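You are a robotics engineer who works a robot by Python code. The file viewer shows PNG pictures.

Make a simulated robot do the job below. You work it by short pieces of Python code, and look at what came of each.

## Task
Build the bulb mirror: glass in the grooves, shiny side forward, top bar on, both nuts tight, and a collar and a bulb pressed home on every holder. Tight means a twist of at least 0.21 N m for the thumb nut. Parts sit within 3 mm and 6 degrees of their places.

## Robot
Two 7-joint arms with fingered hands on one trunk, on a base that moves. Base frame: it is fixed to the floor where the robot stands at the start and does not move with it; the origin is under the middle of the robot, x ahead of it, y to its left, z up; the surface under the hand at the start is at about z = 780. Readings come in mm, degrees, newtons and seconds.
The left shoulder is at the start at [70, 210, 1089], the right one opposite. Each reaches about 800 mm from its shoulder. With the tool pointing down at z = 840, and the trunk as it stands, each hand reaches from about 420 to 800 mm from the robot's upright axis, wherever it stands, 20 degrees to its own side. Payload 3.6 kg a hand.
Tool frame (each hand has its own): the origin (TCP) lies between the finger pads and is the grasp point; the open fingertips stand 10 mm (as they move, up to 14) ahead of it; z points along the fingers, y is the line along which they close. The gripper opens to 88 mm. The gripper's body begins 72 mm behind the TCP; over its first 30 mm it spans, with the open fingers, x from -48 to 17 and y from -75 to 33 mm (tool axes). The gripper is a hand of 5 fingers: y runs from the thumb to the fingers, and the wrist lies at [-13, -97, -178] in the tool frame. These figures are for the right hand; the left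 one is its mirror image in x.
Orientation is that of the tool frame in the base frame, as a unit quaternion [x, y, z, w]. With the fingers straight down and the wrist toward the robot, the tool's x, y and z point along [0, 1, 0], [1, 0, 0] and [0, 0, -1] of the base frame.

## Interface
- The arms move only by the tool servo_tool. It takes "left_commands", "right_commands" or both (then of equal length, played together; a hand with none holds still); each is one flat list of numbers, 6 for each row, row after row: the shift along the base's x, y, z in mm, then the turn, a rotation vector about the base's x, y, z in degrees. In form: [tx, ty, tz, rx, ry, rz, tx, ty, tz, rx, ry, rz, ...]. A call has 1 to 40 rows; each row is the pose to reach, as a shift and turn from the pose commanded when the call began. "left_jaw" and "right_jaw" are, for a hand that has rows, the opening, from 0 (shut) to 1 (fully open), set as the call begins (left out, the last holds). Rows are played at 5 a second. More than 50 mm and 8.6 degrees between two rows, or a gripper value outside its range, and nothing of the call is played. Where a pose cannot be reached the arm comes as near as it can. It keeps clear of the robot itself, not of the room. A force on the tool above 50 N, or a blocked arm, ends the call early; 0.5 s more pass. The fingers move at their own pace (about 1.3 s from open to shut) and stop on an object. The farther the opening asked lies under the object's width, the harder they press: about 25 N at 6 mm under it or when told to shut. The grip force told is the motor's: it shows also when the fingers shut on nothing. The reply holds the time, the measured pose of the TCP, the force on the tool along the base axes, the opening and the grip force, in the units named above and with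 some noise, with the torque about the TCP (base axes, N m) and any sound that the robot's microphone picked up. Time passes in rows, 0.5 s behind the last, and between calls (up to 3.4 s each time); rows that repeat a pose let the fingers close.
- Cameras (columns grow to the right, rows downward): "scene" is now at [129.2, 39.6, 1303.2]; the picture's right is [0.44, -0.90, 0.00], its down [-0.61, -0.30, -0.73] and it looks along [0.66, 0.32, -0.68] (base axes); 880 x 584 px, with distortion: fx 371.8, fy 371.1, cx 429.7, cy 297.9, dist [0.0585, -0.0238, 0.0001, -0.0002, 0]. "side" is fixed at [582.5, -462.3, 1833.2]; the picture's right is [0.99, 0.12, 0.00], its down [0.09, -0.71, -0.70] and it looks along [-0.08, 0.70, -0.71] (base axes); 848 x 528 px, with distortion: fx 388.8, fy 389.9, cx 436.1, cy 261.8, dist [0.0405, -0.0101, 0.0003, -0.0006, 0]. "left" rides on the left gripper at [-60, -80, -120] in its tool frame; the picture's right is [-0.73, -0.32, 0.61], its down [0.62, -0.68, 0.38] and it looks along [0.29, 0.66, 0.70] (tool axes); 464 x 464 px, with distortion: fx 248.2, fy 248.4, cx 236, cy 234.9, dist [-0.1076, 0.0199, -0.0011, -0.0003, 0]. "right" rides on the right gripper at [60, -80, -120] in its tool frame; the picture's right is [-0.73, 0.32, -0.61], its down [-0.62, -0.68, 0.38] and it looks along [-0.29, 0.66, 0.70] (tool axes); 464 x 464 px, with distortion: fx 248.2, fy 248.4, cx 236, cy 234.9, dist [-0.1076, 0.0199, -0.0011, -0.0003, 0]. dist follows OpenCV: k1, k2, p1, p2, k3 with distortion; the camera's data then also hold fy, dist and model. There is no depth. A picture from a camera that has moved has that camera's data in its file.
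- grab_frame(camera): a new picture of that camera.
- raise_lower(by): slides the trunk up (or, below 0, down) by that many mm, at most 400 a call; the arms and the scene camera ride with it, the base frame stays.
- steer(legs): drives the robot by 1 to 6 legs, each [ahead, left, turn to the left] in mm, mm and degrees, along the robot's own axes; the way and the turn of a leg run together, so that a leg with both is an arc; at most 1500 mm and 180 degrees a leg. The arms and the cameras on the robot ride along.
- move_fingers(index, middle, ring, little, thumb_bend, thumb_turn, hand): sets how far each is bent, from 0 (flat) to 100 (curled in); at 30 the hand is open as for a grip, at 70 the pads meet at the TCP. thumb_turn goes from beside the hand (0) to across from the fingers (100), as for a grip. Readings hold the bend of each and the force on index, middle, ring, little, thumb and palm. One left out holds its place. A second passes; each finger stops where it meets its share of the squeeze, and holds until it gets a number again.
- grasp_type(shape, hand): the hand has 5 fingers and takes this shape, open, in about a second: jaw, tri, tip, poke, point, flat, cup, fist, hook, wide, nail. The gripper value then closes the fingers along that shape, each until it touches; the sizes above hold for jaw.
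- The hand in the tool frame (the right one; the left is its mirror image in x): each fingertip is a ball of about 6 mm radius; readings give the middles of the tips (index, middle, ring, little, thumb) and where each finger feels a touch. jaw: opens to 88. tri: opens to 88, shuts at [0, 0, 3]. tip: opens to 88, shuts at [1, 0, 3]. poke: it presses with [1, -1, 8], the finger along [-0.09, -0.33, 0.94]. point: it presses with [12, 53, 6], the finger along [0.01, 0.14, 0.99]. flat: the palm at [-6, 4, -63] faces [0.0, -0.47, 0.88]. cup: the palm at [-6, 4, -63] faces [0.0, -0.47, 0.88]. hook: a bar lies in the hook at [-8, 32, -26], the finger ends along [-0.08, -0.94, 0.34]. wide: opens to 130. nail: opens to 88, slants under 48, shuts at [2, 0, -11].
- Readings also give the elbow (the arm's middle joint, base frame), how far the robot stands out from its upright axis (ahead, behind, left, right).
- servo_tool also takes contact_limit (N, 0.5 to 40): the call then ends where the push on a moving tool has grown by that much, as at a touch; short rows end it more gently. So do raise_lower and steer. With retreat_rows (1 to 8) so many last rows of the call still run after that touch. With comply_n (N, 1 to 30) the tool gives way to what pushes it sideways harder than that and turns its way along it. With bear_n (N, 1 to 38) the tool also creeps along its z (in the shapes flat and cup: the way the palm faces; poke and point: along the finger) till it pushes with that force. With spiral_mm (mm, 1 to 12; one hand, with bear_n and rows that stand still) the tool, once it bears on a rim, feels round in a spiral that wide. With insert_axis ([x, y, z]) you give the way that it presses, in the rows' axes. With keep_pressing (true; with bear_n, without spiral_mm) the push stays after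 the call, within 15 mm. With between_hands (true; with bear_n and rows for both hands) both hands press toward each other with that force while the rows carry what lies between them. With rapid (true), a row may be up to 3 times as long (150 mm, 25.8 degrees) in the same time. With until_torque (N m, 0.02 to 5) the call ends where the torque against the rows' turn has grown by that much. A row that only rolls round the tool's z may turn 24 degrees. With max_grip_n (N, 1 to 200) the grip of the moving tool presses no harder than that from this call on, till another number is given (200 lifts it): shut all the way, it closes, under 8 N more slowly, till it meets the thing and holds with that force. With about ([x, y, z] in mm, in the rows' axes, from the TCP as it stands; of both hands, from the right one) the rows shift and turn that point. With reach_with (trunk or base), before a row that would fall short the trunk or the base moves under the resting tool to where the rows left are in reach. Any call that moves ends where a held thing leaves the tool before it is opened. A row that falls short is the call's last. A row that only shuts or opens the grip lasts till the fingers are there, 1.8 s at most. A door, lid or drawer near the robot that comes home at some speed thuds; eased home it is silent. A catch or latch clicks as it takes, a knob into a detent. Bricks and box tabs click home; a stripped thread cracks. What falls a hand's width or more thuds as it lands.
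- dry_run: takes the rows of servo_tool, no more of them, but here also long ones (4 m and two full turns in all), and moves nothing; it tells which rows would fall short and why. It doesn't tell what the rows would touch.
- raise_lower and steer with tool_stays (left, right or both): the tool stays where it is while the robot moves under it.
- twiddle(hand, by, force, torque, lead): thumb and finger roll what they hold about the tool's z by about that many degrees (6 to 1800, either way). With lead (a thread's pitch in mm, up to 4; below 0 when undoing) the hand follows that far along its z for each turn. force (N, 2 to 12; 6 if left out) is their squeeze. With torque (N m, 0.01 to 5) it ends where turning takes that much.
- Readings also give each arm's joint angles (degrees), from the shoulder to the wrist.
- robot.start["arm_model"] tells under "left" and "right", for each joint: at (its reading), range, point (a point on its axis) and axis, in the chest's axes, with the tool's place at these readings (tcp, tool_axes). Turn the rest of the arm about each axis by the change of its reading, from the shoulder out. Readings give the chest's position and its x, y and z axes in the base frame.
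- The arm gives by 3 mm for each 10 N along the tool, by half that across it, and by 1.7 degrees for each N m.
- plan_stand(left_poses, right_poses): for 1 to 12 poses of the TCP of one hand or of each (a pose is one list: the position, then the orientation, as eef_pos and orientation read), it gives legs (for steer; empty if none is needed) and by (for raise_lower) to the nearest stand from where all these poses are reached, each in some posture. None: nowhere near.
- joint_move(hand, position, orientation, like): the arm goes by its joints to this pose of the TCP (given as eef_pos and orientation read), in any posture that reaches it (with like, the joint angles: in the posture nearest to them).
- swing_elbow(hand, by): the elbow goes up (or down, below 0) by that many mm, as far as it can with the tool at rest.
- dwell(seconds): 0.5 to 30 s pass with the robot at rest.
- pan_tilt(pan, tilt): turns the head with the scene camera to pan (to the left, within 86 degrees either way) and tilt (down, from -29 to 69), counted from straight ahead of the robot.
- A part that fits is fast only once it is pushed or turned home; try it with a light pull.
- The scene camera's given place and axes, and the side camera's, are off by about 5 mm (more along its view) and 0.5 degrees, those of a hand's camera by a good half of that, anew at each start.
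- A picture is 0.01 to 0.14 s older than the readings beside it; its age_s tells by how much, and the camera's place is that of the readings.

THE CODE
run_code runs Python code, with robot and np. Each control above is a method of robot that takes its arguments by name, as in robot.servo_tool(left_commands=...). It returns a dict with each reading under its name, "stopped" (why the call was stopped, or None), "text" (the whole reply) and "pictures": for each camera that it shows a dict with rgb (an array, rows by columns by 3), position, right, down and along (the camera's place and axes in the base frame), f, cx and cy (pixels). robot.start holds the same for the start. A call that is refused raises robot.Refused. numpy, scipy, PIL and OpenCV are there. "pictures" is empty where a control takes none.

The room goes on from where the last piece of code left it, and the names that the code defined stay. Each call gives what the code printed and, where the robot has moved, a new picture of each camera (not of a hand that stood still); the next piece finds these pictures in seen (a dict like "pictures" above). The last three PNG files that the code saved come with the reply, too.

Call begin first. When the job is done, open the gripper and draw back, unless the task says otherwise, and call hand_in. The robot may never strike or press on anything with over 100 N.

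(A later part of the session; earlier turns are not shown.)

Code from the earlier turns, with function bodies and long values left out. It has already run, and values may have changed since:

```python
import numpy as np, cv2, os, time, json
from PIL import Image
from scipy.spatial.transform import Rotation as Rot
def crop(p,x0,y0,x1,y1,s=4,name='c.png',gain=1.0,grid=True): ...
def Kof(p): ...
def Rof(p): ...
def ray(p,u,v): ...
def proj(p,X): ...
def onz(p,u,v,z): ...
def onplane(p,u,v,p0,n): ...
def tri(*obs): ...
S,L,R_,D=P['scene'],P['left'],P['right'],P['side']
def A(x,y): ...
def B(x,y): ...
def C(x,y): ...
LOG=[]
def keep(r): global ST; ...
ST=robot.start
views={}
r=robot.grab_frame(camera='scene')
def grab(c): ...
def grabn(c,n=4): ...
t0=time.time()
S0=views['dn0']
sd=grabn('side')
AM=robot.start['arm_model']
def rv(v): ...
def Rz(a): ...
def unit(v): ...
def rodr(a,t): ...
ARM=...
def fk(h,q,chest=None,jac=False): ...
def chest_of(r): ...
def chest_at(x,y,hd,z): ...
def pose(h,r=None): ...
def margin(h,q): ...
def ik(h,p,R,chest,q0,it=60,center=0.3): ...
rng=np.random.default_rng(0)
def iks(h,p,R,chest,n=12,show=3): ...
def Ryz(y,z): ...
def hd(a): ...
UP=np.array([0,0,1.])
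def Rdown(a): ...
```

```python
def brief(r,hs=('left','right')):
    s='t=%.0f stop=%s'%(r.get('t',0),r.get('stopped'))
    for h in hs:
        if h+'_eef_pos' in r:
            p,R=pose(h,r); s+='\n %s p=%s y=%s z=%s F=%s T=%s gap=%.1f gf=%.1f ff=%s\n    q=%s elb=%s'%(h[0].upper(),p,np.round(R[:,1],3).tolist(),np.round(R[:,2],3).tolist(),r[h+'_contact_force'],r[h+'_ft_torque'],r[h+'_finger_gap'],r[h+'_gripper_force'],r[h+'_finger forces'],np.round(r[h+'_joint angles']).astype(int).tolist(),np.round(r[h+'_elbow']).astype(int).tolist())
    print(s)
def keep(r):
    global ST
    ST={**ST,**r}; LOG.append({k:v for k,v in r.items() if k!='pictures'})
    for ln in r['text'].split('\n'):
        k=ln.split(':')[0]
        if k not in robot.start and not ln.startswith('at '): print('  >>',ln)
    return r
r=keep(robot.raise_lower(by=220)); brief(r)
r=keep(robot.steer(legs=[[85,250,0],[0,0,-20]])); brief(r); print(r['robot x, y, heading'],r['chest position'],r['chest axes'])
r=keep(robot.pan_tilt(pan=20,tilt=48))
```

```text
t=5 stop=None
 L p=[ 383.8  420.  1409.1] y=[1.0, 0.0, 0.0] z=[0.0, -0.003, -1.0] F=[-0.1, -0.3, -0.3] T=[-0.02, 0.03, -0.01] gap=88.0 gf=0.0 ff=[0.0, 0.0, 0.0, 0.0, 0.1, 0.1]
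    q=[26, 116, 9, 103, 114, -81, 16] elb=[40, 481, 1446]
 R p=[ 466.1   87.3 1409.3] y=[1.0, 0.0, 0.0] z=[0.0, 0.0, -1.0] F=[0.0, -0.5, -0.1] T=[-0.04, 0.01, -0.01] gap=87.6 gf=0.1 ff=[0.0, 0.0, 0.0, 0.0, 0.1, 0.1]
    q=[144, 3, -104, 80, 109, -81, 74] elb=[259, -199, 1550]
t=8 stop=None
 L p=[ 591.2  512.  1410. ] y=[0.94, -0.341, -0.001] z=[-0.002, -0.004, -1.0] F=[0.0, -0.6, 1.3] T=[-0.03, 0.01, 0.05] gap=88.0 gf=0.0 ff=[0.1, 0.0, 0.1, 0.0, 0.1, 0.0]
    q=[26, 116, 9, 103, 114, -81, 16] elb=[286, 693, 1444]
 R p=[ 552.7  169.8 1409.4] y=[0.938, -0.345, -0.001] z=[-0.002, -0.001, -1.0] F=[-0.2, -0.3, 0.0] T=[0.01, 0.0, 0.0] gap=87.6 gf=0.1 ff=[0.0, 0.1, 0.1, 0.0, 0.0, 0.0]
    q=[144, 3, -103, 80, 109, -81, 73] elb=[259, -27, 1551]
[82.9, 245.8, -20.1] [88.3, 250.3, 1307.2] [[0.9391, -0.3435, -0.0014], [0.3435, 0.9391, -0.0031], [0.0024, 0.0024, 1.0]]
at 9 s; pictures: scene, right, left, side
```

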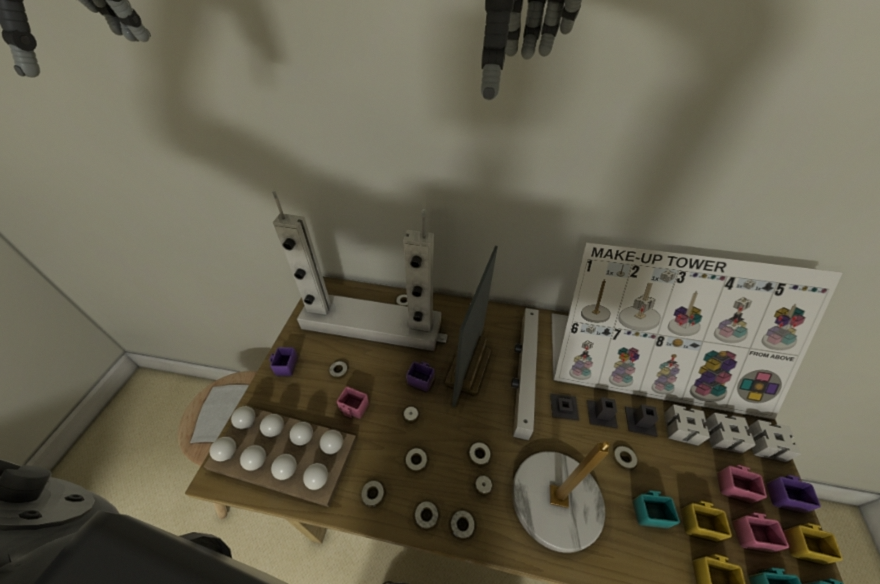

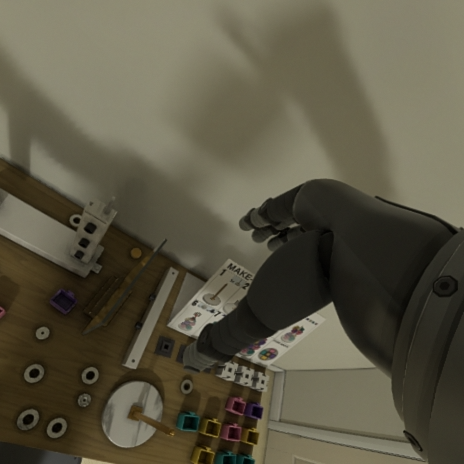

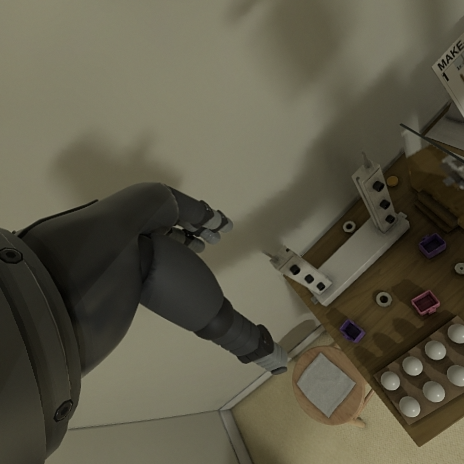

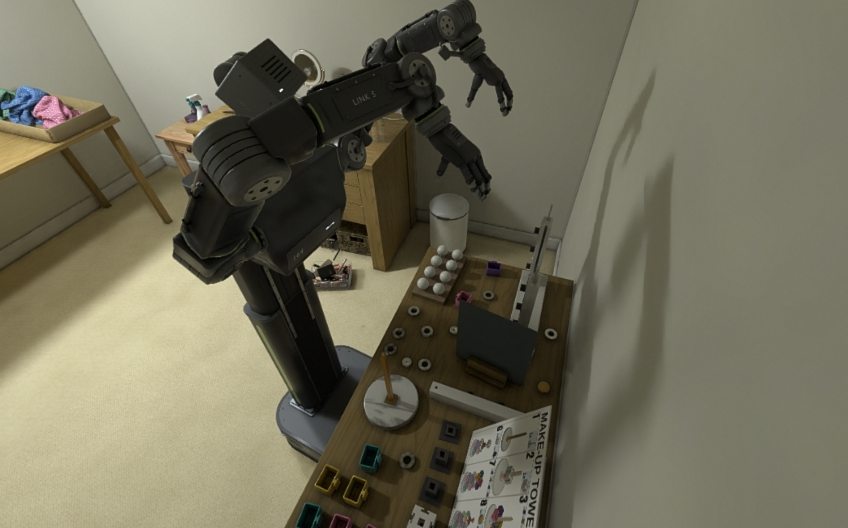

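```python
from scipy.spatial import cKDTree
def boxpts(c,ax,size,st=10):
    g=[np.linspace(-s/2,s/2,max(2,int(s/st)+1)) for s in size]
    G=np.array(np.meshgrid(*g)).reshape(3,-1).T
    m=(np.abs(np.abs(G)-np.array(size)/2)<1e-6).any(1)
    return np.array(c)+G[m]@Rz(ax).T
FA=-11.4; FC=np.array([778,369,0.])
U=hd(FA);V=hd(FA+90)
ENV={'postL':boxpts(FC+V*124+UP*945,FA,(32,48,270)),'postR':boxpts(FC-V*124+UP*945,FA,(32,48,270)),
'studL':boxpts(FC+V*135+UP*1110,FA,(6,6,56)),'studR':boxpts(FC-V*135+UP*1110,FA,(6,6,56)),
'fbase':boxpts(FC+UP*795,FA,(80,320,30)),'glass':boxpts([664,140,920],-21.6,(208,6,265)),
'pole':boxpts([401,8.5,908],0,(14,14,256)),'disc':boxpts([401,8.5,790],0,(150,150,20)),
'bar':boxpts([651,15,802],-13.3,(295,32,45)),'tray':boxpts([475,490,815],-15,(110,240,70)),
'boxes':np.vstack([boxpts(onz(S,*uv,800),-10,(45,45,40)) for uv in [(331,248),(369,296),(444,297)]]),
'wall':boxpts([915,250,1200],-11,(2,1400,900),20)}
pa=onz(grab('scene'),555,382,780)
ENV['poster']=np.array([pa+hd(-101)*a+hd(-11)*b*.7+UP*b for a in range(0,460,10) for b in range(0,270,10)]);print(pa)
def seg(a,b,r,n=5): return [np.r_[np.array(a)+(np.array(b)-np.array(a))*t,r] for t in np.linspace(0,1,n)]
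def handsph(h,gap=88):
    s=[];y=gap/2+6
    for x,z in ((5,2),(-9,3),(-23,0),(-36,-14)): s+=seg((x,y,z),(x,y*.45+26,-35),7,5)+seg((x,y*.45+26,-35),(x,15,-85),10,5)
    s+=seg((0,-y,1),(0,-y*.3-30,-50),8,6)+seg((0,-y*.3-30,-50),(0,-48,-100),15,4)+seg((-14,0,-100),(-14,-60,-140),34,4)+seg((-14,-60,-140),(-13,-97,-178),45,3)+seg((60,-85,-127),(25,-85,-150),26,3)
    s=np.array(s,float)
    if h=='left': s[:,0]*=-1
    return s
def clear(h,p,R,pts=None,gap=88,skip=()):
    s=handsph(h,gap);c=s[:,:3]@R.T+p;rad=s[:,3]
    if pts is not None:
        a=np.array(seg(pts[5],pts[4],48,6)+seg(pts[4],pts[3],55,3)+seg(pts[3],pts[1],55,6));c=np.vstack([c,a[:,:3]]);rad=np.r_[rad,a[:,3]]
    out={}
    for k,e in ENV.items():
        if k in skip: continue
        out[k]=(cKDTree(e).query(c)[0]-rad).min()
    if 'table' not in skip: out['table']=(c[:,2]-rad-780).min()
    return out
def path(p0,R0,p1,R1,step=35,ang=6.5,nmin=1):
    w=Rot.from_matrix(R1@R0.T).as_rotvec()
    n=max(nmin,int(np.ceil(max(np.linalg.norm(p1-p0)/step,np.degrees(np.linalg.norm(w))/ang))))
    ts=np.arange(1,n+1)/n
    return [(p0+(p1-p0)*t,Rot.from_rotvec(w*t).as_matrix()@R0) for t in ts]
def rows_of(p0,R0,poses):
    return [float(x) for p,R in poses for x in np.r_[p-p0,np.degrees(Rot.from_matrix(R@R0.T).as_rotvec())]]
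def sim(h,poses,q=None,gap=88,skip=(),chest=None,pr=True):
    q=np.array(ST[h+'_joint angles'] if q is None else q,float);ch=chest or chest_of(ST);mn={};mm=99;me=0
    for p,R in poses:
        q,e,pts=ik(h,p,R,ch,q,it=16,center=.1);me=max(me,e);mm=min(mm,margin(h,q).min())
        for k,v in clear(h,p,R,pts,gap,skip).items(): mn[k]=min(mn.get(k,1e9),v)
    s=sorted(mn.items(),key=lambda kv:kv[1])[:3]
    if pr: print('  sim err %.0f margin %.0f'%(me,mm),[(k,round(v)) for k,v in s],'q',q.round(0),'elb',pts[3].round(0))
    return s[0][1],me,q
def dry(h,poses):
    p0,R0=pose(h); idx=np.unique(np.linspace(0,len(poses)-1,min(40,len(poses))).round().astype(int))
    r=robot.dry_run(**{h+'_commands':rows_of(p0,R0,[poses[i] for i in idx])}); return r
def camlook(h,cpos,target,yhint):
    sx=1 if h=='right' else -1
    al=unit([-.29*sx,.66,.70]);d=unit(np.array(target,float)-cpos)
    a=Ryz([0,1,0],al);b=Ryz(yhint,d);R=b@a.T
    return np.array(cpos)-R@np.array([60.*sx,-80,-120]),R
p0,R0=pose('left')
p1,R1=camlook('left',np.array([430,400,1230.]),[560,330,780],hd(-20));print(p1,R1.round(2).tolist())
ps=path(p0,R0,p1,R1);sim('left',ps);r=dry('left',ps);print(r)
p0,R0=pose('right')
ps=path(p0,R0,np.array([430,-150,1330.]),Rdown(-20));sim('right',ps);print(dry('right',ps))
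```

```text
[625.1 -44.9 780. ]
[ 450.6  394.8 1075.2] [[0.17, 0.86, -0.48], [0.9, -0.33, -0.27], [-0.4, -0.39, -0.83]]
  sim err 0 margin 2 [('tray', 190), ('glass', 200), ('boxes', 225)] q [ 26. 109. -48. 142.  91. -39.  50.] elb [ 309.  705. 1384.]
{'stopped': None, 'text': 'every row is in reach\nleft fingertips at the last pose, as now bent (base frame): [[489.0, 372.0, 1058.0], [492.0, 384.0, 1052.0], [495.0, 397.0, 1048.0], [504.0, 414.0, 1057.0], [405.0, 409.0, 1096.0]]', 'every row is in reach': '', 'left fingertips at the last pose, as now bent (base frame)': [[489.0, 372.0, 1058.0], [492.0, 384.0, 1052.0], [495.0, 397.0, 1048.0], [504.0, 414.0, 1057.0], [405.0, 409.0, 1096.0]], 'pictures': {}}
  sim err 0 margin 4 [('wall', 286), ('pole', 309), ('studR', 319)] q [ 149.   63. -120.  118.   95.  -77.   52.] elb [  79. -254. 1439.]
{'stopped': None, 'text': 'every row is in reach\nright fingertips at the last pose, as now bent (base frame): [[476.0, -162.0, 1329.0], [472.0, -175.0, 1328.0], [467.0, -189.0, 1331.0], [461.0, -200.0, 1346.0], [381.0, -133.0, 1330.0]]', 'every row is in reach': '', 'right fingertips at the last pose, as now bent (base frame)': [[476.0, -162.0, 1329.0], [472.0, -175.0, 1328.0], [467.0, -189.0, 1331.0], [461.0, -200.0, 1346.0], [381.0, -133.0, 1330.0]], 'pictures': {}}
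at 9 s; pictures: scene, side
```

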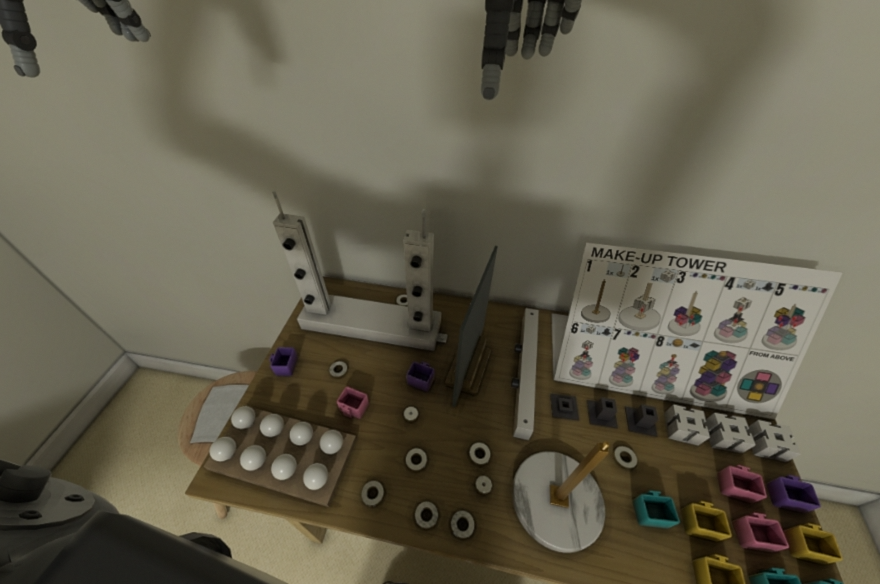

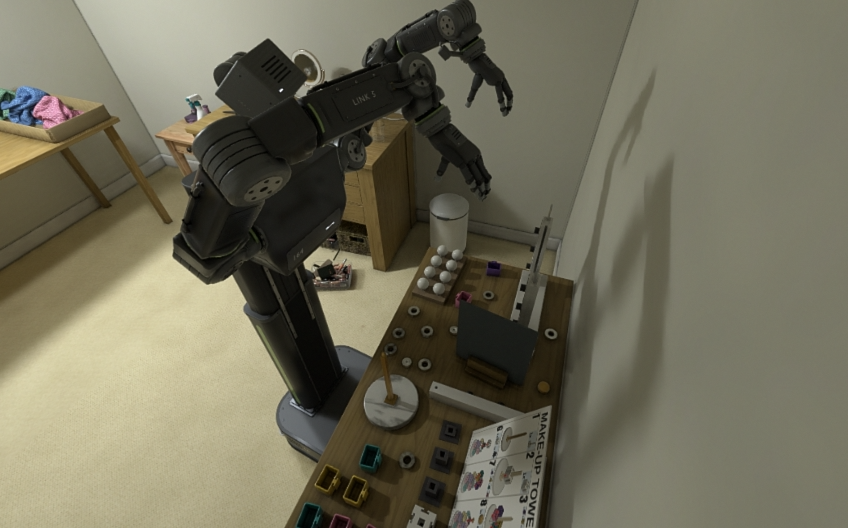

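```python
class Abort(Exception): pass
def play(h,poses,base=None,**kw):
    r=None
    for i in range(0,len(poses),40):
        p0,R0=(base if (base is not None and i==0) else (pose(h) if i==0 else poses[i-1]))
        r=keep(robot.servo_tool(**{h+'_commands':rows_of(p0,R0,poses[i:i+40])},**kw))
        if r['stopped']: print('STOPPED',r['stopped']); break
    return r
def go(h,p=None,R=None,via=(),step=30,ang=6,minclear=15,gap=88,skip=(),check=True,hold=1,quiet=False,**kw):
    p0,R0=pose(h);p=p0 if p is None else np.array(p,float);R=R0 if R is None else R
    ps=[];a=(p0,R0)
    for b in list(via)+[(p,R)]:
        b=(np.array(b[0],float),b[1]);ps+=path(*a,*b,step,ang);a=b
    if check:
        c,e,q=sim(h,ps,gap=gap,skip=skip,pr=not quiet)
        if c<minclear: raise Abort('clearance %.0f'%c)
        d=dry(h,ps)
        if 'every row is in reach' not in d['text']: raise Abort(d['text'])
    r=play(h,ps+[ps[-1]]*hold,**kw)
    pp,RR=pose(h);er=np.linalg.norm(pp-p);ea=np.degrees(Rot.from_matrix(R@RR.T).magnitude())
    if not quiet or er>3: print('  arrived err %.1f mm %.1f deg'%(er,ea));brief(r,(h,))
    if r['stopped'] and 'contact_limit' not in kw: raise Abort(r['stopped'])
    return r
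CAM0={}
for h in ('left','right'):
    sx=1 if h=='right' else -1
    p,R=pose(h,robot.start);c=robot.start['pictures'][h]
    CAM0[h]=(R.T@(c['position']-p),Rot.from_matrix(R.T@Rof(c)).as_matrix());print(CAM0[h][0],CAM0[h][1].round(4).tolist())
def camlook(h,cpos,target,yhint,px=None):
    t,Rc=CAM0[h]
    if px is None: px=(320,220) if h=='left' else (150,220)
    al=Rc@unit([(px[0]-236)/248,(px[1]-235)/248,1]);d=unit(np.array(target,float)-cpos)
    R=Ryz(yhint,d)@Ryz([0,1,0],al).T
    return np.array(cpos,float)-R@t,R
VW={}
def shot(h,name=None,n=3):
    global ST
    rs=[robot.dwell(seconds=.5) for _ in range(2)]; keep(rs[-1])
    p=grabn(h,n)
    p['tcp']=np.mean([pose(h,r)[0] for r in rs],0);p['Rt']=Rot.from_matrix([pose(h,r)[1] for r in rs]).mean().as_matrix()
    if name: VW[name]=p
    return p
go('right',[430,-150,1330.],Rdown(-20))
go('left',*camlook('left',np.array([470,400,1200.]),[560,300,780],hd(-20)))
p=shot('left','L1'); print(p['Rt'].T@(p['position']-p['tcp']),(p['Rt'].T@Rof(p)).round(4).tolist())
crop(p,0,0,464,464,2.5,'a.png',1.4)
```

```text
[ -60.   -78.5 -120.5] [[-0.7254, 0.6244, 0.2898], [-0.3229, -0.6804, 0.6579], [0.608, 0.3836, 0.6951]]
[  60.4  -78.2 -121.2] [[-0.7264, -0.6224, -0.2914], [0.3227, -0.6833, 0.655], [-0.6068, 0.3817, 0.6972]]
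  sim err 0 margin 4 [('wall', 285), ('pole', 309), ('studR', 317)] q [ 149.   63. -119.  118.   94.  -77.   52.] elb [  79. -254. 1438.]
  >> right joints allow a turn about the tool's z of: [50.0, -90.0]
  arrived err 1.3 mm 0.3 deg
t=13 stop=None
 R p=[ 428.9 -150.7 1330. ] y=[0.938, -0.346, -0.002] z=[-0.001, 0.002, -1.0] F=[0.1, 0.8, 0.4] T=[0.0, -0.01, 0.01] gap=87.6 gf=0.1 ff=[0.0, 0.1, 0.0, 0.1, 0.0, 0.0]
    q=[154, 62, -125, 118, 96, -75, 51] elb=[70, -248, 1449]
  sim err 0 margin 7 [('tray', 183), ('postL', 184), ('studL', 194)] q [ 10. 102. -29. 134.  77. -48.  47.] elb [ 342.  697. 1360.]
  >> left joints allow a turn about the tool's z of: [80.0, -20.0]
  arrived err 2.8 mm 0.2 deg
t=17 stop=None
 L p=[ 515.4  423.4 1055.3] y=[0.878, -0.365, -0.31] z=[-0.344, -0.031, -0.938] F=[0.5, -1.0, -0.6] T=[-0.01, -0.01, -0.01] gap=88.0 gf=0.0 ff=[0.0, 0.1, 0.1, 0.0, 0.0, 0.1]
    q=[13, 101, -32, 135, 77, -50, 48] elb=[340, 699, 1354]
  >> left_mean force: [-0.12, -0.13, -0.47]
  >> right_mean force: [0.23, 0.31, -0.18]
[ -60.4  -78.3 -120.4] [[-0.7268, 0.6235, 0.2881], [-0.3245, -0.6813, 0.6561], [0.6055, 0.3834, 0.6975]]
at 18 s; pictures: scene, right, left, side, a.png
```

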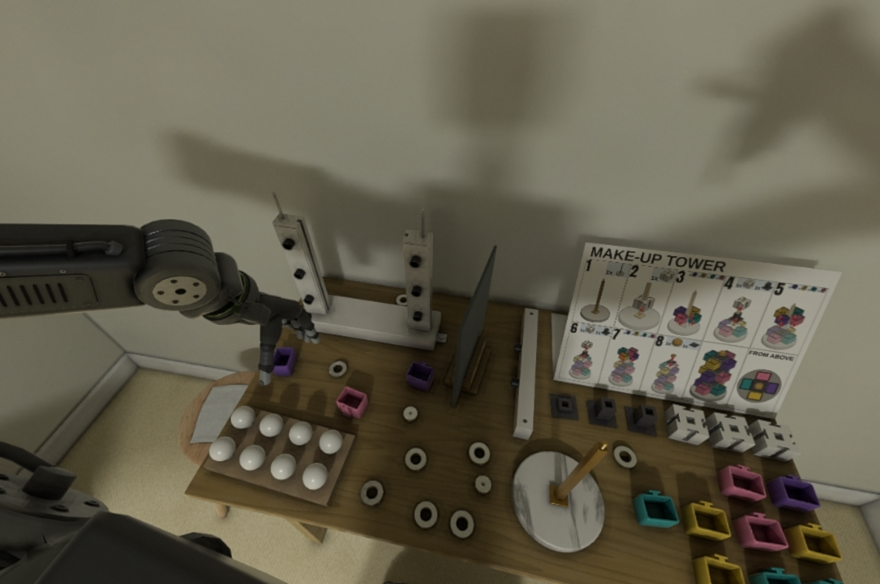

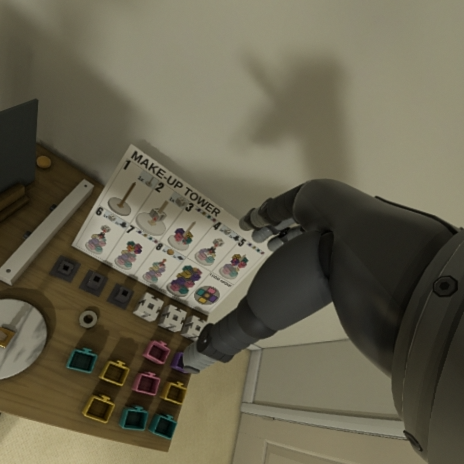

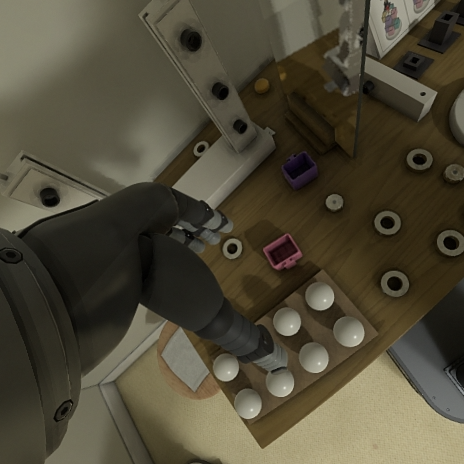

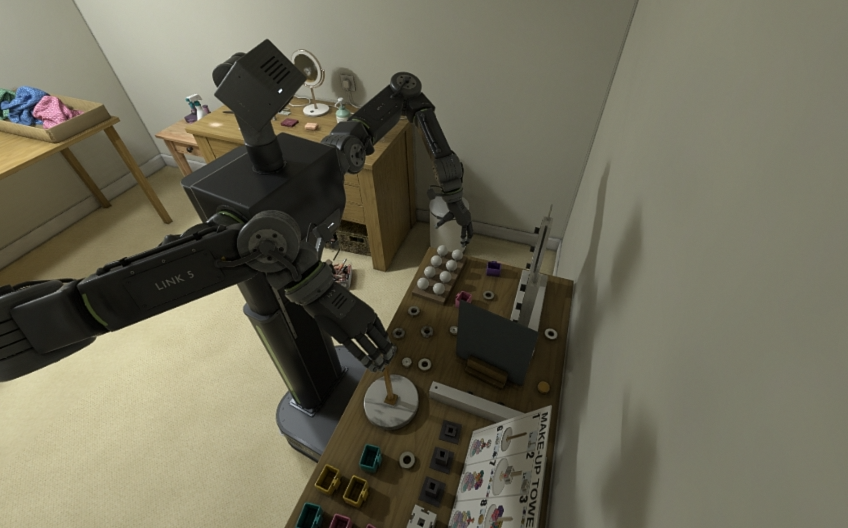

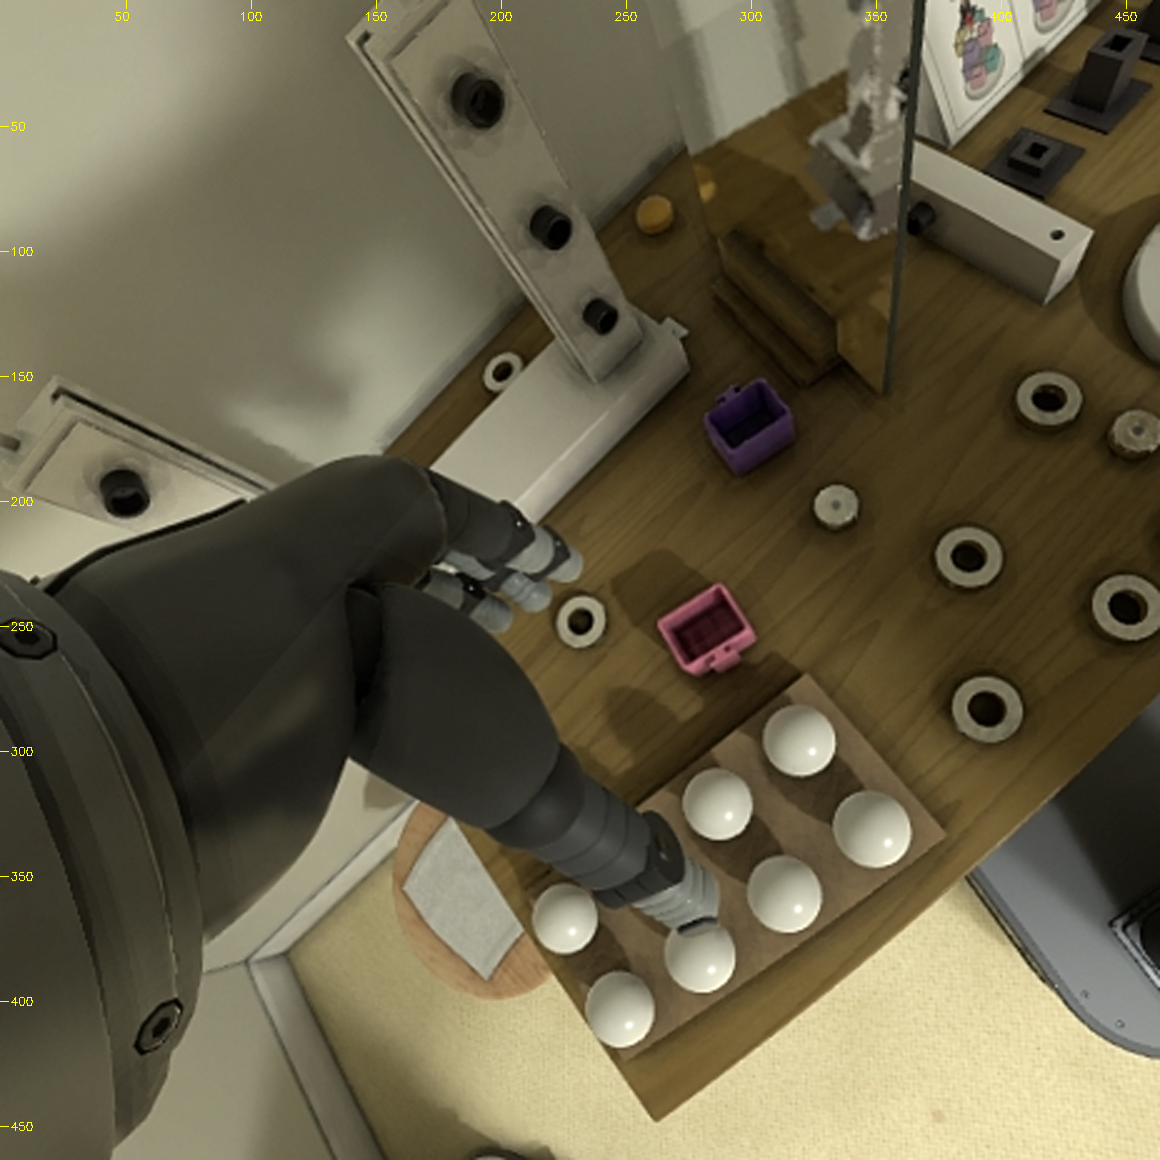

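```python
def tryview(h,name,cpos,target,yh,px=None,minclear=45,**kw):
    try:
        go(h,*camlook(h,np.array(cpos,float),target,hd(yh) if np.isscalar(yh) else yh,px),minclear=minclear,quiet=True,**kw)
    except Abort as e:
        print(name,'skip',str(e)[:200]); return None
    print(name,'ok',np.round(ST[h+'_joint angles'])); return shot(h,name)
def keep(r):
    global ST
    ST={**ST,**r}; LOG.append({k:v for k,v in r.items() if k!='pictures'})
    for ln in r['text'].split('\n'):
        k=ln.split(':')[0]
        if k not in robot.start and not ln.startswith('at ') and 'mean force' not in k and 'joints allow' not in k: print('  >>',ln)
    return r
def sheet(ps,name='a.png',s=1.3,gain=1.4,cols=3):
    ims=[crop(p,0,0,9999,9999,s,None,gain) for p in ps]
    while len(ims)%cols: ims.append(ims[0]*0)
    Image.fromarray(np.vstack([np.hstack(ims[i:i+cols]) for i in range(0,len(ims),cols)])).save(name)
c=[('L2',[470,330,1090],[480,270,780],-70),('L3',[520,420,1110],[470,290,780],-120),('L4',[450,330,1130],[600,330,780],10),
('L5',[470,380,1130],[770,330,930],[0.5,0,1]),('L6',[560,400,1330],[770,350,1000],-15),('L7',[540,300,1300],[660,150,900],-70)]
for a in c: tryview('left',*a)
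sheet([VW[a[0]] for a in c if a[0] in VW])
```

```text
arrived err 3.0 mm 0.5 deg
t=20 stop=None
 L p=[531.2 324.6 943.6] y=[0.295, -0.871, -0.394] z=[-0.174, 0.356, -0.918] F=[0.1, 0.0, 0.1] T=[-0.03, 0.0, 0.02] gap=88.1 gf=0.0 ff=[0.0, 0.1, 0.0, 0.1, 0.1, 0.0]
    q=[39, 60, -60, 116, 64, -72, 1] elb=[423, 615, 1181]
L2 ok [ 39.  60. -60. 116.  64. -72.   1.]
L3 ok [ 42.  66. -56. 112.  90. -70. -63.]
L4 ok [ 24.  80. -54. 144.  33. -79.  99.]
L5 skip left hand would fall short: row 1, 2, 3 (row 1: joint 4, 6 at its end (1 is at the shoulder); short by 16.0 mm and 5.0 degrees; another posture of the arm reaches the last pose; with reach_with the ro
  arrived err 3.6 mm 0.3 deg
t=34 stop=None
 L p=[ 647.9  441.7 1210.7] y=[0.966, -0.258, -0.007] z=[-0.004, 0.012, -1.0] F=[0.0, 0.9, -0.3] T=[0.01, 0.01, 0.0] gap=88.1 gf=0.1 ff=[0.0, 0.0, 0.0, 0.0, 0.1, 0.1]
    q=[49, 84, -30, 120, 72, -80, 39] elb=[377, 686, 1297]
L6 ok [ 49.  84. -30. 120.  72. -80.  39.]
L7 ok [ 86.  59. -74. 111.  84. -76.   1.]
at 38 s; pictures: scene, left, side, a.png
```

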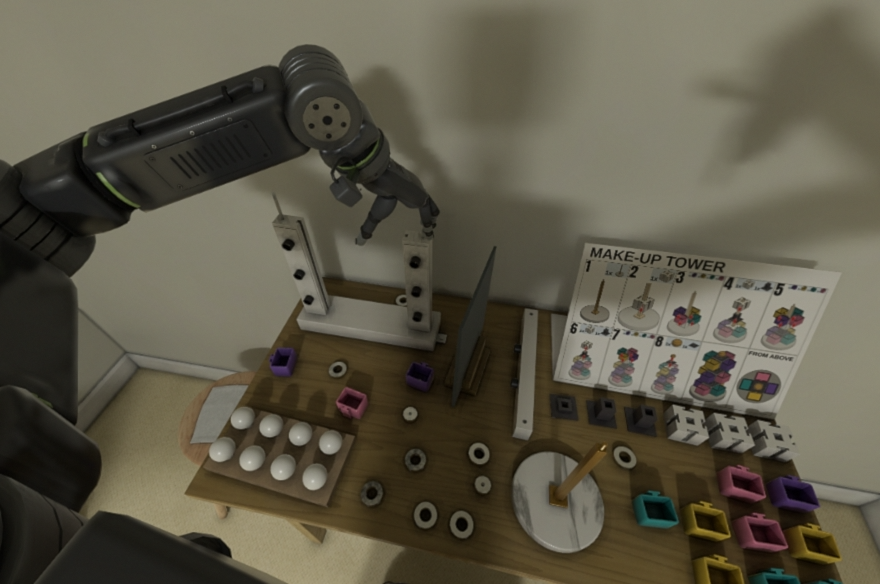

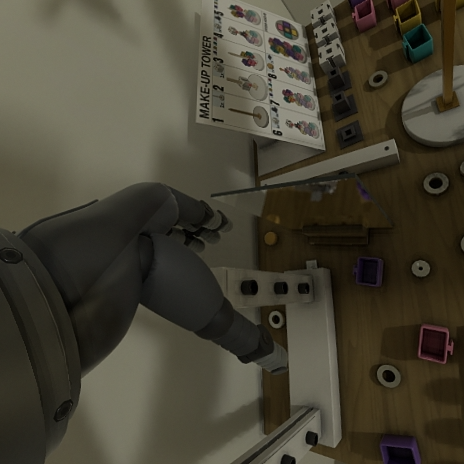

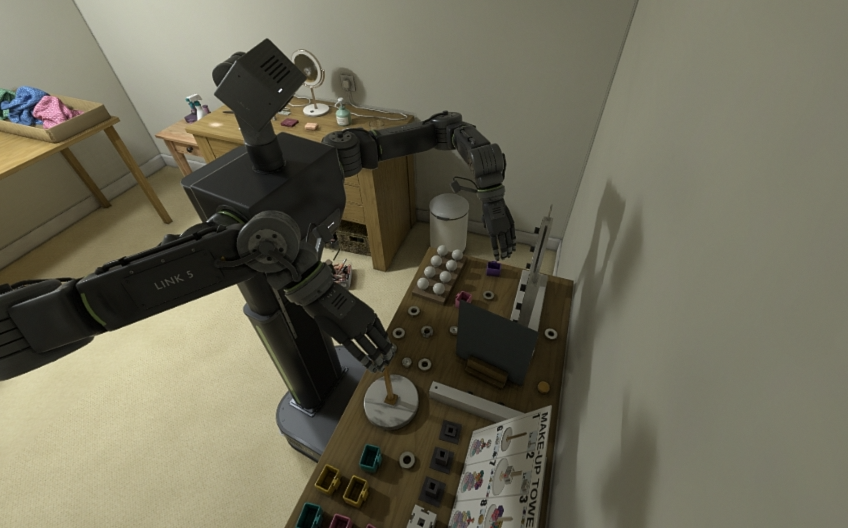

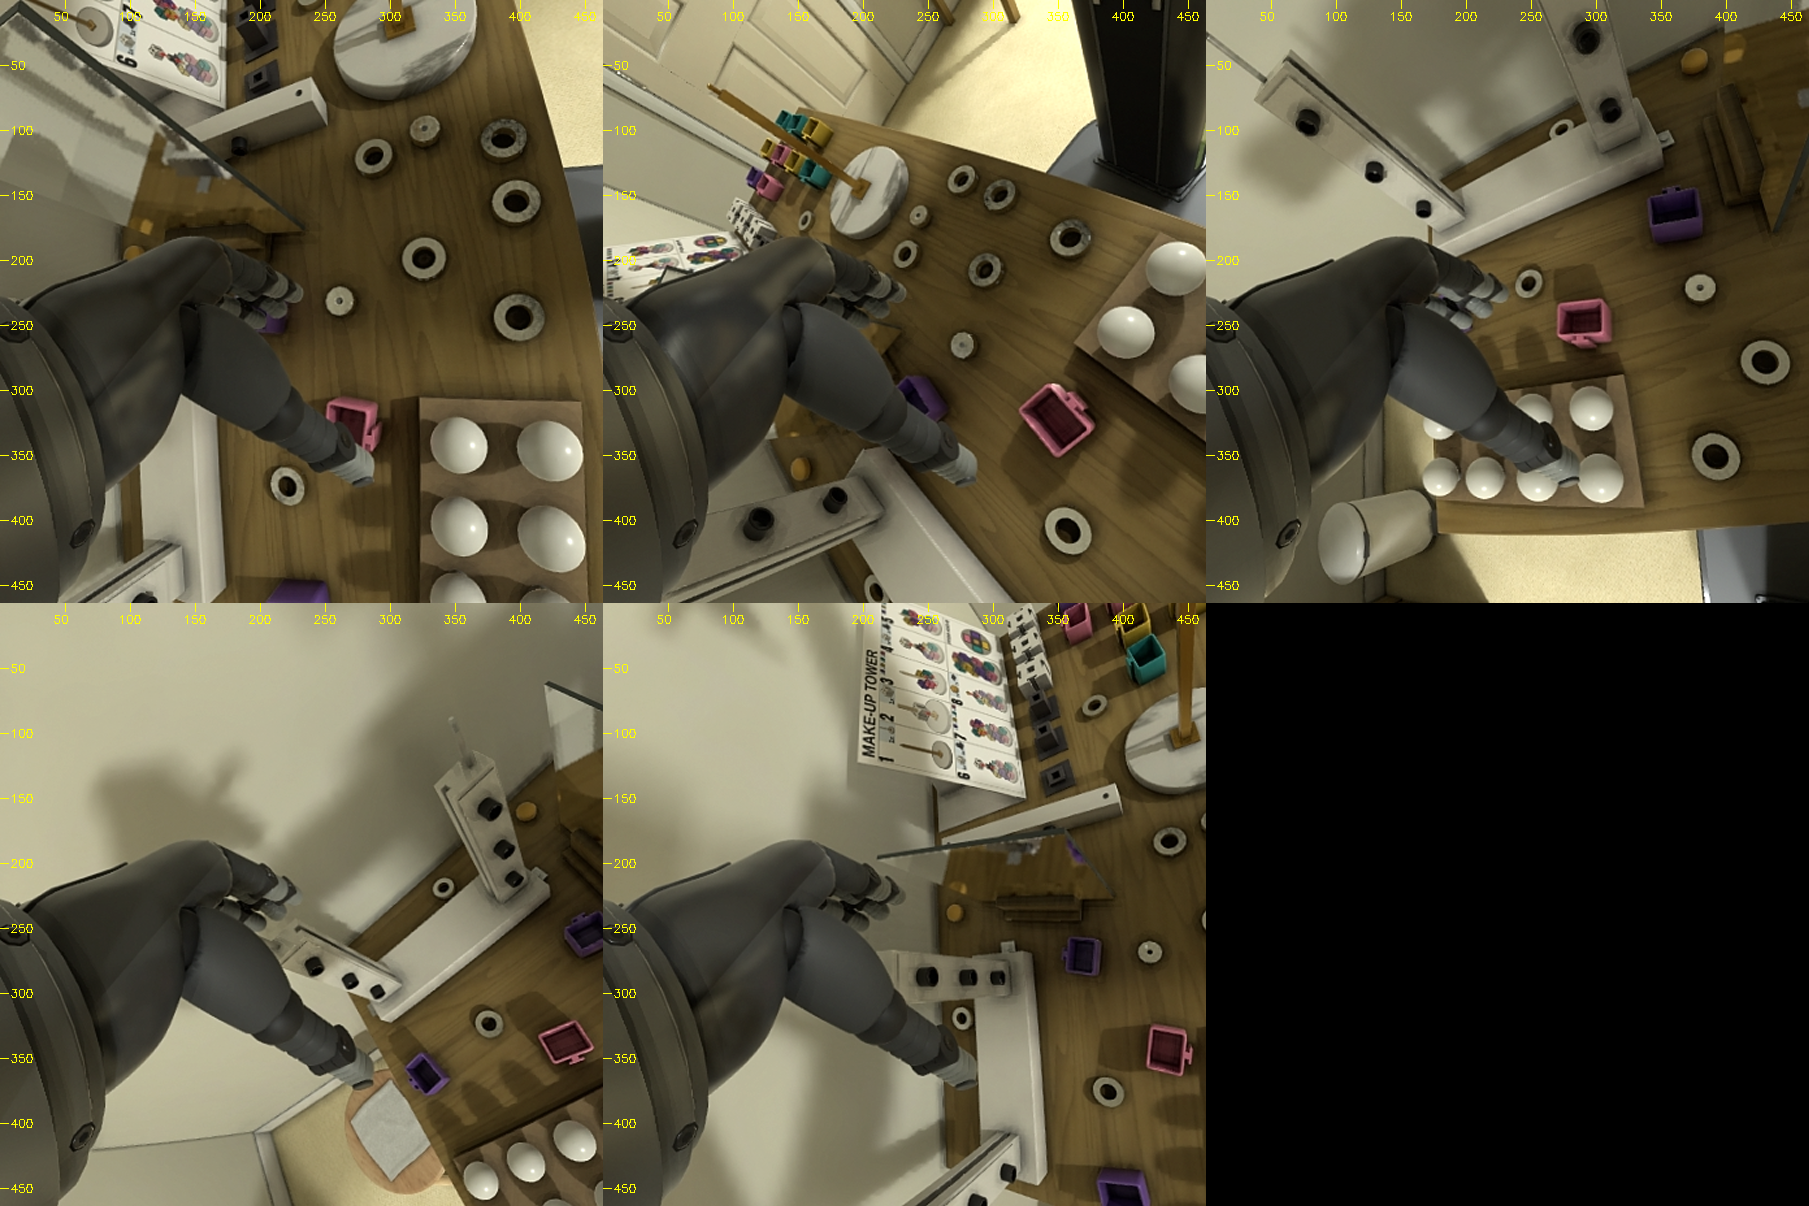

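```python
c=[('L8',[720,480,1330],[765,300,1050],-70),('L9',[700,330,1350],[790,440,1080],10)]
for a in c: tryview('left',*a)
go('left',[600,600,1300],Rdown(-10),quiet=True)
c2=[('R1',[420,150,1250],[560,300,780],10),('R2',[430,200,1100],[470,280,780],60),('R3',[470,130,1150],[460,290,780],100),('R4',[400,230,1130],[560,330,780],20),
('R5',[560,250,1330],[770,380,1000],0),('R6',[700,240,1330],[790,420,1050],50),('R7',[560,30,1300],[660,100,850],20)]
for a in c2: tryview('right',*a)
sheet([VW[a[0]] for a in c+c2 if a[0] in VW])
```

```text
arrived err 3.2 mm 0.2 deg
t=41 stop=None
 L p=[ 796.3  426.  1202.7] y=[0.341, -0.94, -0.012] z=[-0.078, -0.016, -0.997] F=[0.8, -0.2, 0.1] T=[-0.02, -0.01, 0.01] gap=88.1 gf=0.1 ff=[0.0, 0.0, 0.1, 0.0, 0.0, 0.0]
    q=[101, 52, -94, 44, 124, -81, -57] elb=[494, 556, 1344]
L8 ok [101.  52. -94.  44. 124. -81. -57.]
  arrived err 3.3 mm 0.3 deg
t=46 stop=None
 L p=[ 728.8  435.3 1243. ] y=[0.946, 0.24, -0.22] z=[-0.282, 0.266, -0.922] F=[-0.1, -0.5, -0.2] T=[-0.02, 0.04, 0.01] gap=88.1 gf=0.2 ff=[0.0, 0.0, 0.0, 0.0, 0.0, 0.1]
    q=[139, 45, -142, 86, 93, -81, 53] elb=[452, 556, 1465]
L9 ok [ 139.   45. -142.   86.   93.  -81.   53.]
Traceback (most recent call last):
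  File "code10", line 4, in <module>
    go('left',[600,600,1300],Rdown(-10),quiet=True)
    ~~^^^^^^^^^^^^^^^^^^^^^^^^^^^^^^^^^^^^^^^^^^^^^
  File "code8", line 19, in go
    if 'every row is in reach' not in d['text']: raise Abort(d['text'])
                                                 ^^^^^^^^^^^^^^^^^^^^^^
Abort: left hand would fall short: row 3, 4, 5, 6, 7, 8 (row 3: joint 3, 6 at its end (1 is at the shoulder); short by 11.0 mm and 1.0 degrees; another posture of the arm reaches the last pose; with reach_with the robot looks for a place from which the rows are in reach)
left fingertips at the last pose, as now bent (base frame): [[647.0, 587.0, 1297.0], [650.0, 601.0, 1296.0], [653.0, 615.0, 1299.0], [653.0, 628.0, 1315.0], [550.0, 609.0, 1298.0]]
at 47 s; pictures: scene, left, side
```

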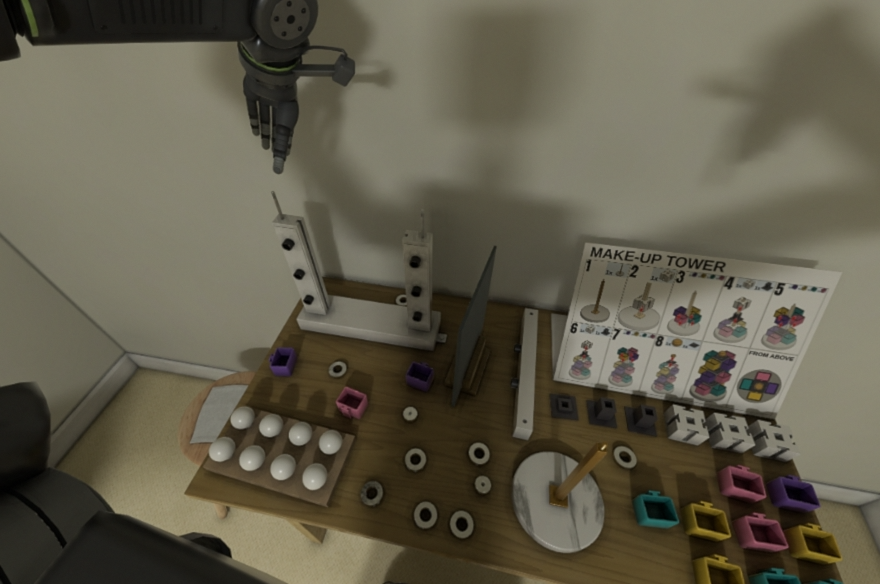

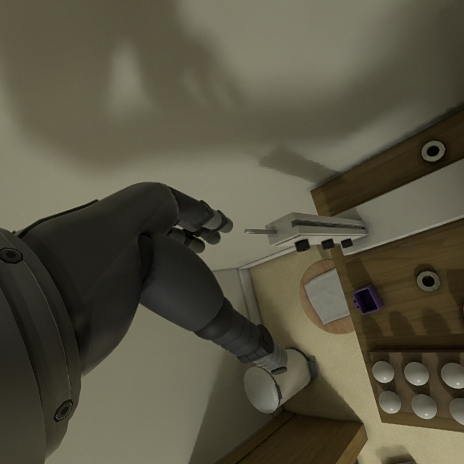

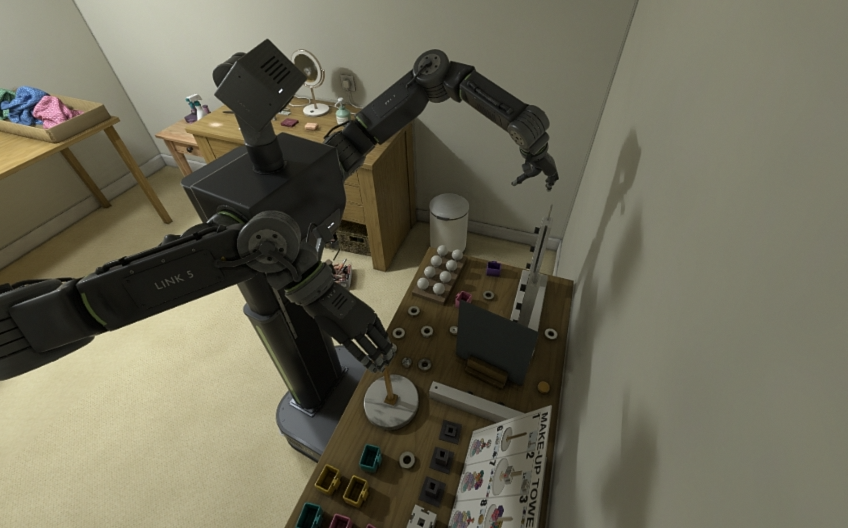

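```python
def Rtilt(a,t): return Ryz(hd(a)*np.cos(np.radians(t))+UP*np.sin(np.radians(t)),hd(a)*np.sin(np.radians(t))-UP*np.cos(np.radians(t)))
go('left',[640,620,1230],Rtilt(-10,25),via=[([700,470,1250],Rtilt(-10,15))])
c2=[('R1',[420,150,1250],[560,300,780],10),('R2',[430,200,1100],[470,280,780],60),('R3',[470,130,1150],[460,290,780],100),('R4',[400,230,1130],[560,330,780],20),
('R5',[560,250,1330],[770,380,1000],0),('R6',[660,220,1330],[790,420,1050],40),('R7',[560,30,1300],[660,100,850],20)]
for a in c2: tryview('right',*a)
sheet([VW[a[0]] for a in c+c2 if a[0] in VW])
```

```text
sim err 0 margin 3 [('studL', 103), ('postL', 148), ('wall', 158)] q [109. 119. -92. 118.  78. -46.  12.] elb [ 209.  722. 1265.]
  arrived err 2.4 mm 0.2 deg
t=51 stop=None
 L p=[ 638.3  621.2 1231.2] y=[0.893, -0.154, 0.424] z=[0.418, -0.072, -0.906] F=[0.1, 0.0, -1.3] T=[0.0, 0.03, -0.01] gap=88.1 gf=0.1 ff=[0.1, 0.1, 0.0, 0.0, 0.1, 0.0]
    q=[142, 124, -110, 120, 70, -63, 6] elb=[236, 701, 1187]
  arrived err 5.6 mm 0.3 deg
t=55 stop=None
 R p=[ 466.8  139.8 1099.5] y=[0.942, 0.232, -0.244] z=[-0.292, 0.204, -0.934] F=[-0.1, -0.2, 0.1] T=[0.01, -0.02, -0.01] gap=87.4 gf=0.1 ff=[0.1, 0.0, 0.1, 0.0, 0.1, 0.1]
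    q=[112, 24, -119, 119, 82, -40, 72] elb=[299, -164, 1410]
R1 ok [ 112.   24. -119.  119.   82.  -40.   72.]
R2 skip clearance 5
R3 skip clearance 10
R4 skip clearance 19
  arrived err 4.0 mm 0.4 deg
t=58 stop=None
 R p=[ 633.7  237.7 1194.6] y=[0.999, 0.022, -0.049] z=[-0.054, 0.365, -0.929] F=[0.4, 0.2, -0.8] T=[-0.04, 0.0, 0.01] gap=87.4 gf=0.0 ff=[0.1, 0.0, 0.0, 0.1, 0.1, 0.0]
    q=[112, 2, -109, 84, 90, -42, 74] elb=[355, -61, 1418]
R5 ok [ 112.    2. -109.   84.   90.  -42.   74.]
R6 skip right hand would fall short: row 7 (row 7: joint 2 at its end (1 is at the shoulder); short by 20.0 mm and 6.0 degrees; no clear posture reaches the last pose from here; it does with the base 100.0 mm
  arrived err 3.4 mm 0.4 deg
t=62 stop=None
 R p=[ 607.4   -6.1 1154. ] y=[0.882, 0.349, -0.316] z=[-0.323, -0.041, -0.946] F=[-0.2, -0.4, -0.1] T=[0.01, 0.0, 0.03] gap=87.4 gf=0.1 ff=[0.1, 0.0, 0.0, 0.1, 0.1, 0.0]
    q=[104, 24, -106, 76, 106, -64, 10] elb=[312, -163, 1379]
R7 ok [ 104.   24. -106.   76.  106.  -64.   10.]
at 63 s; pictures: scene, right, left, side, a.png
```

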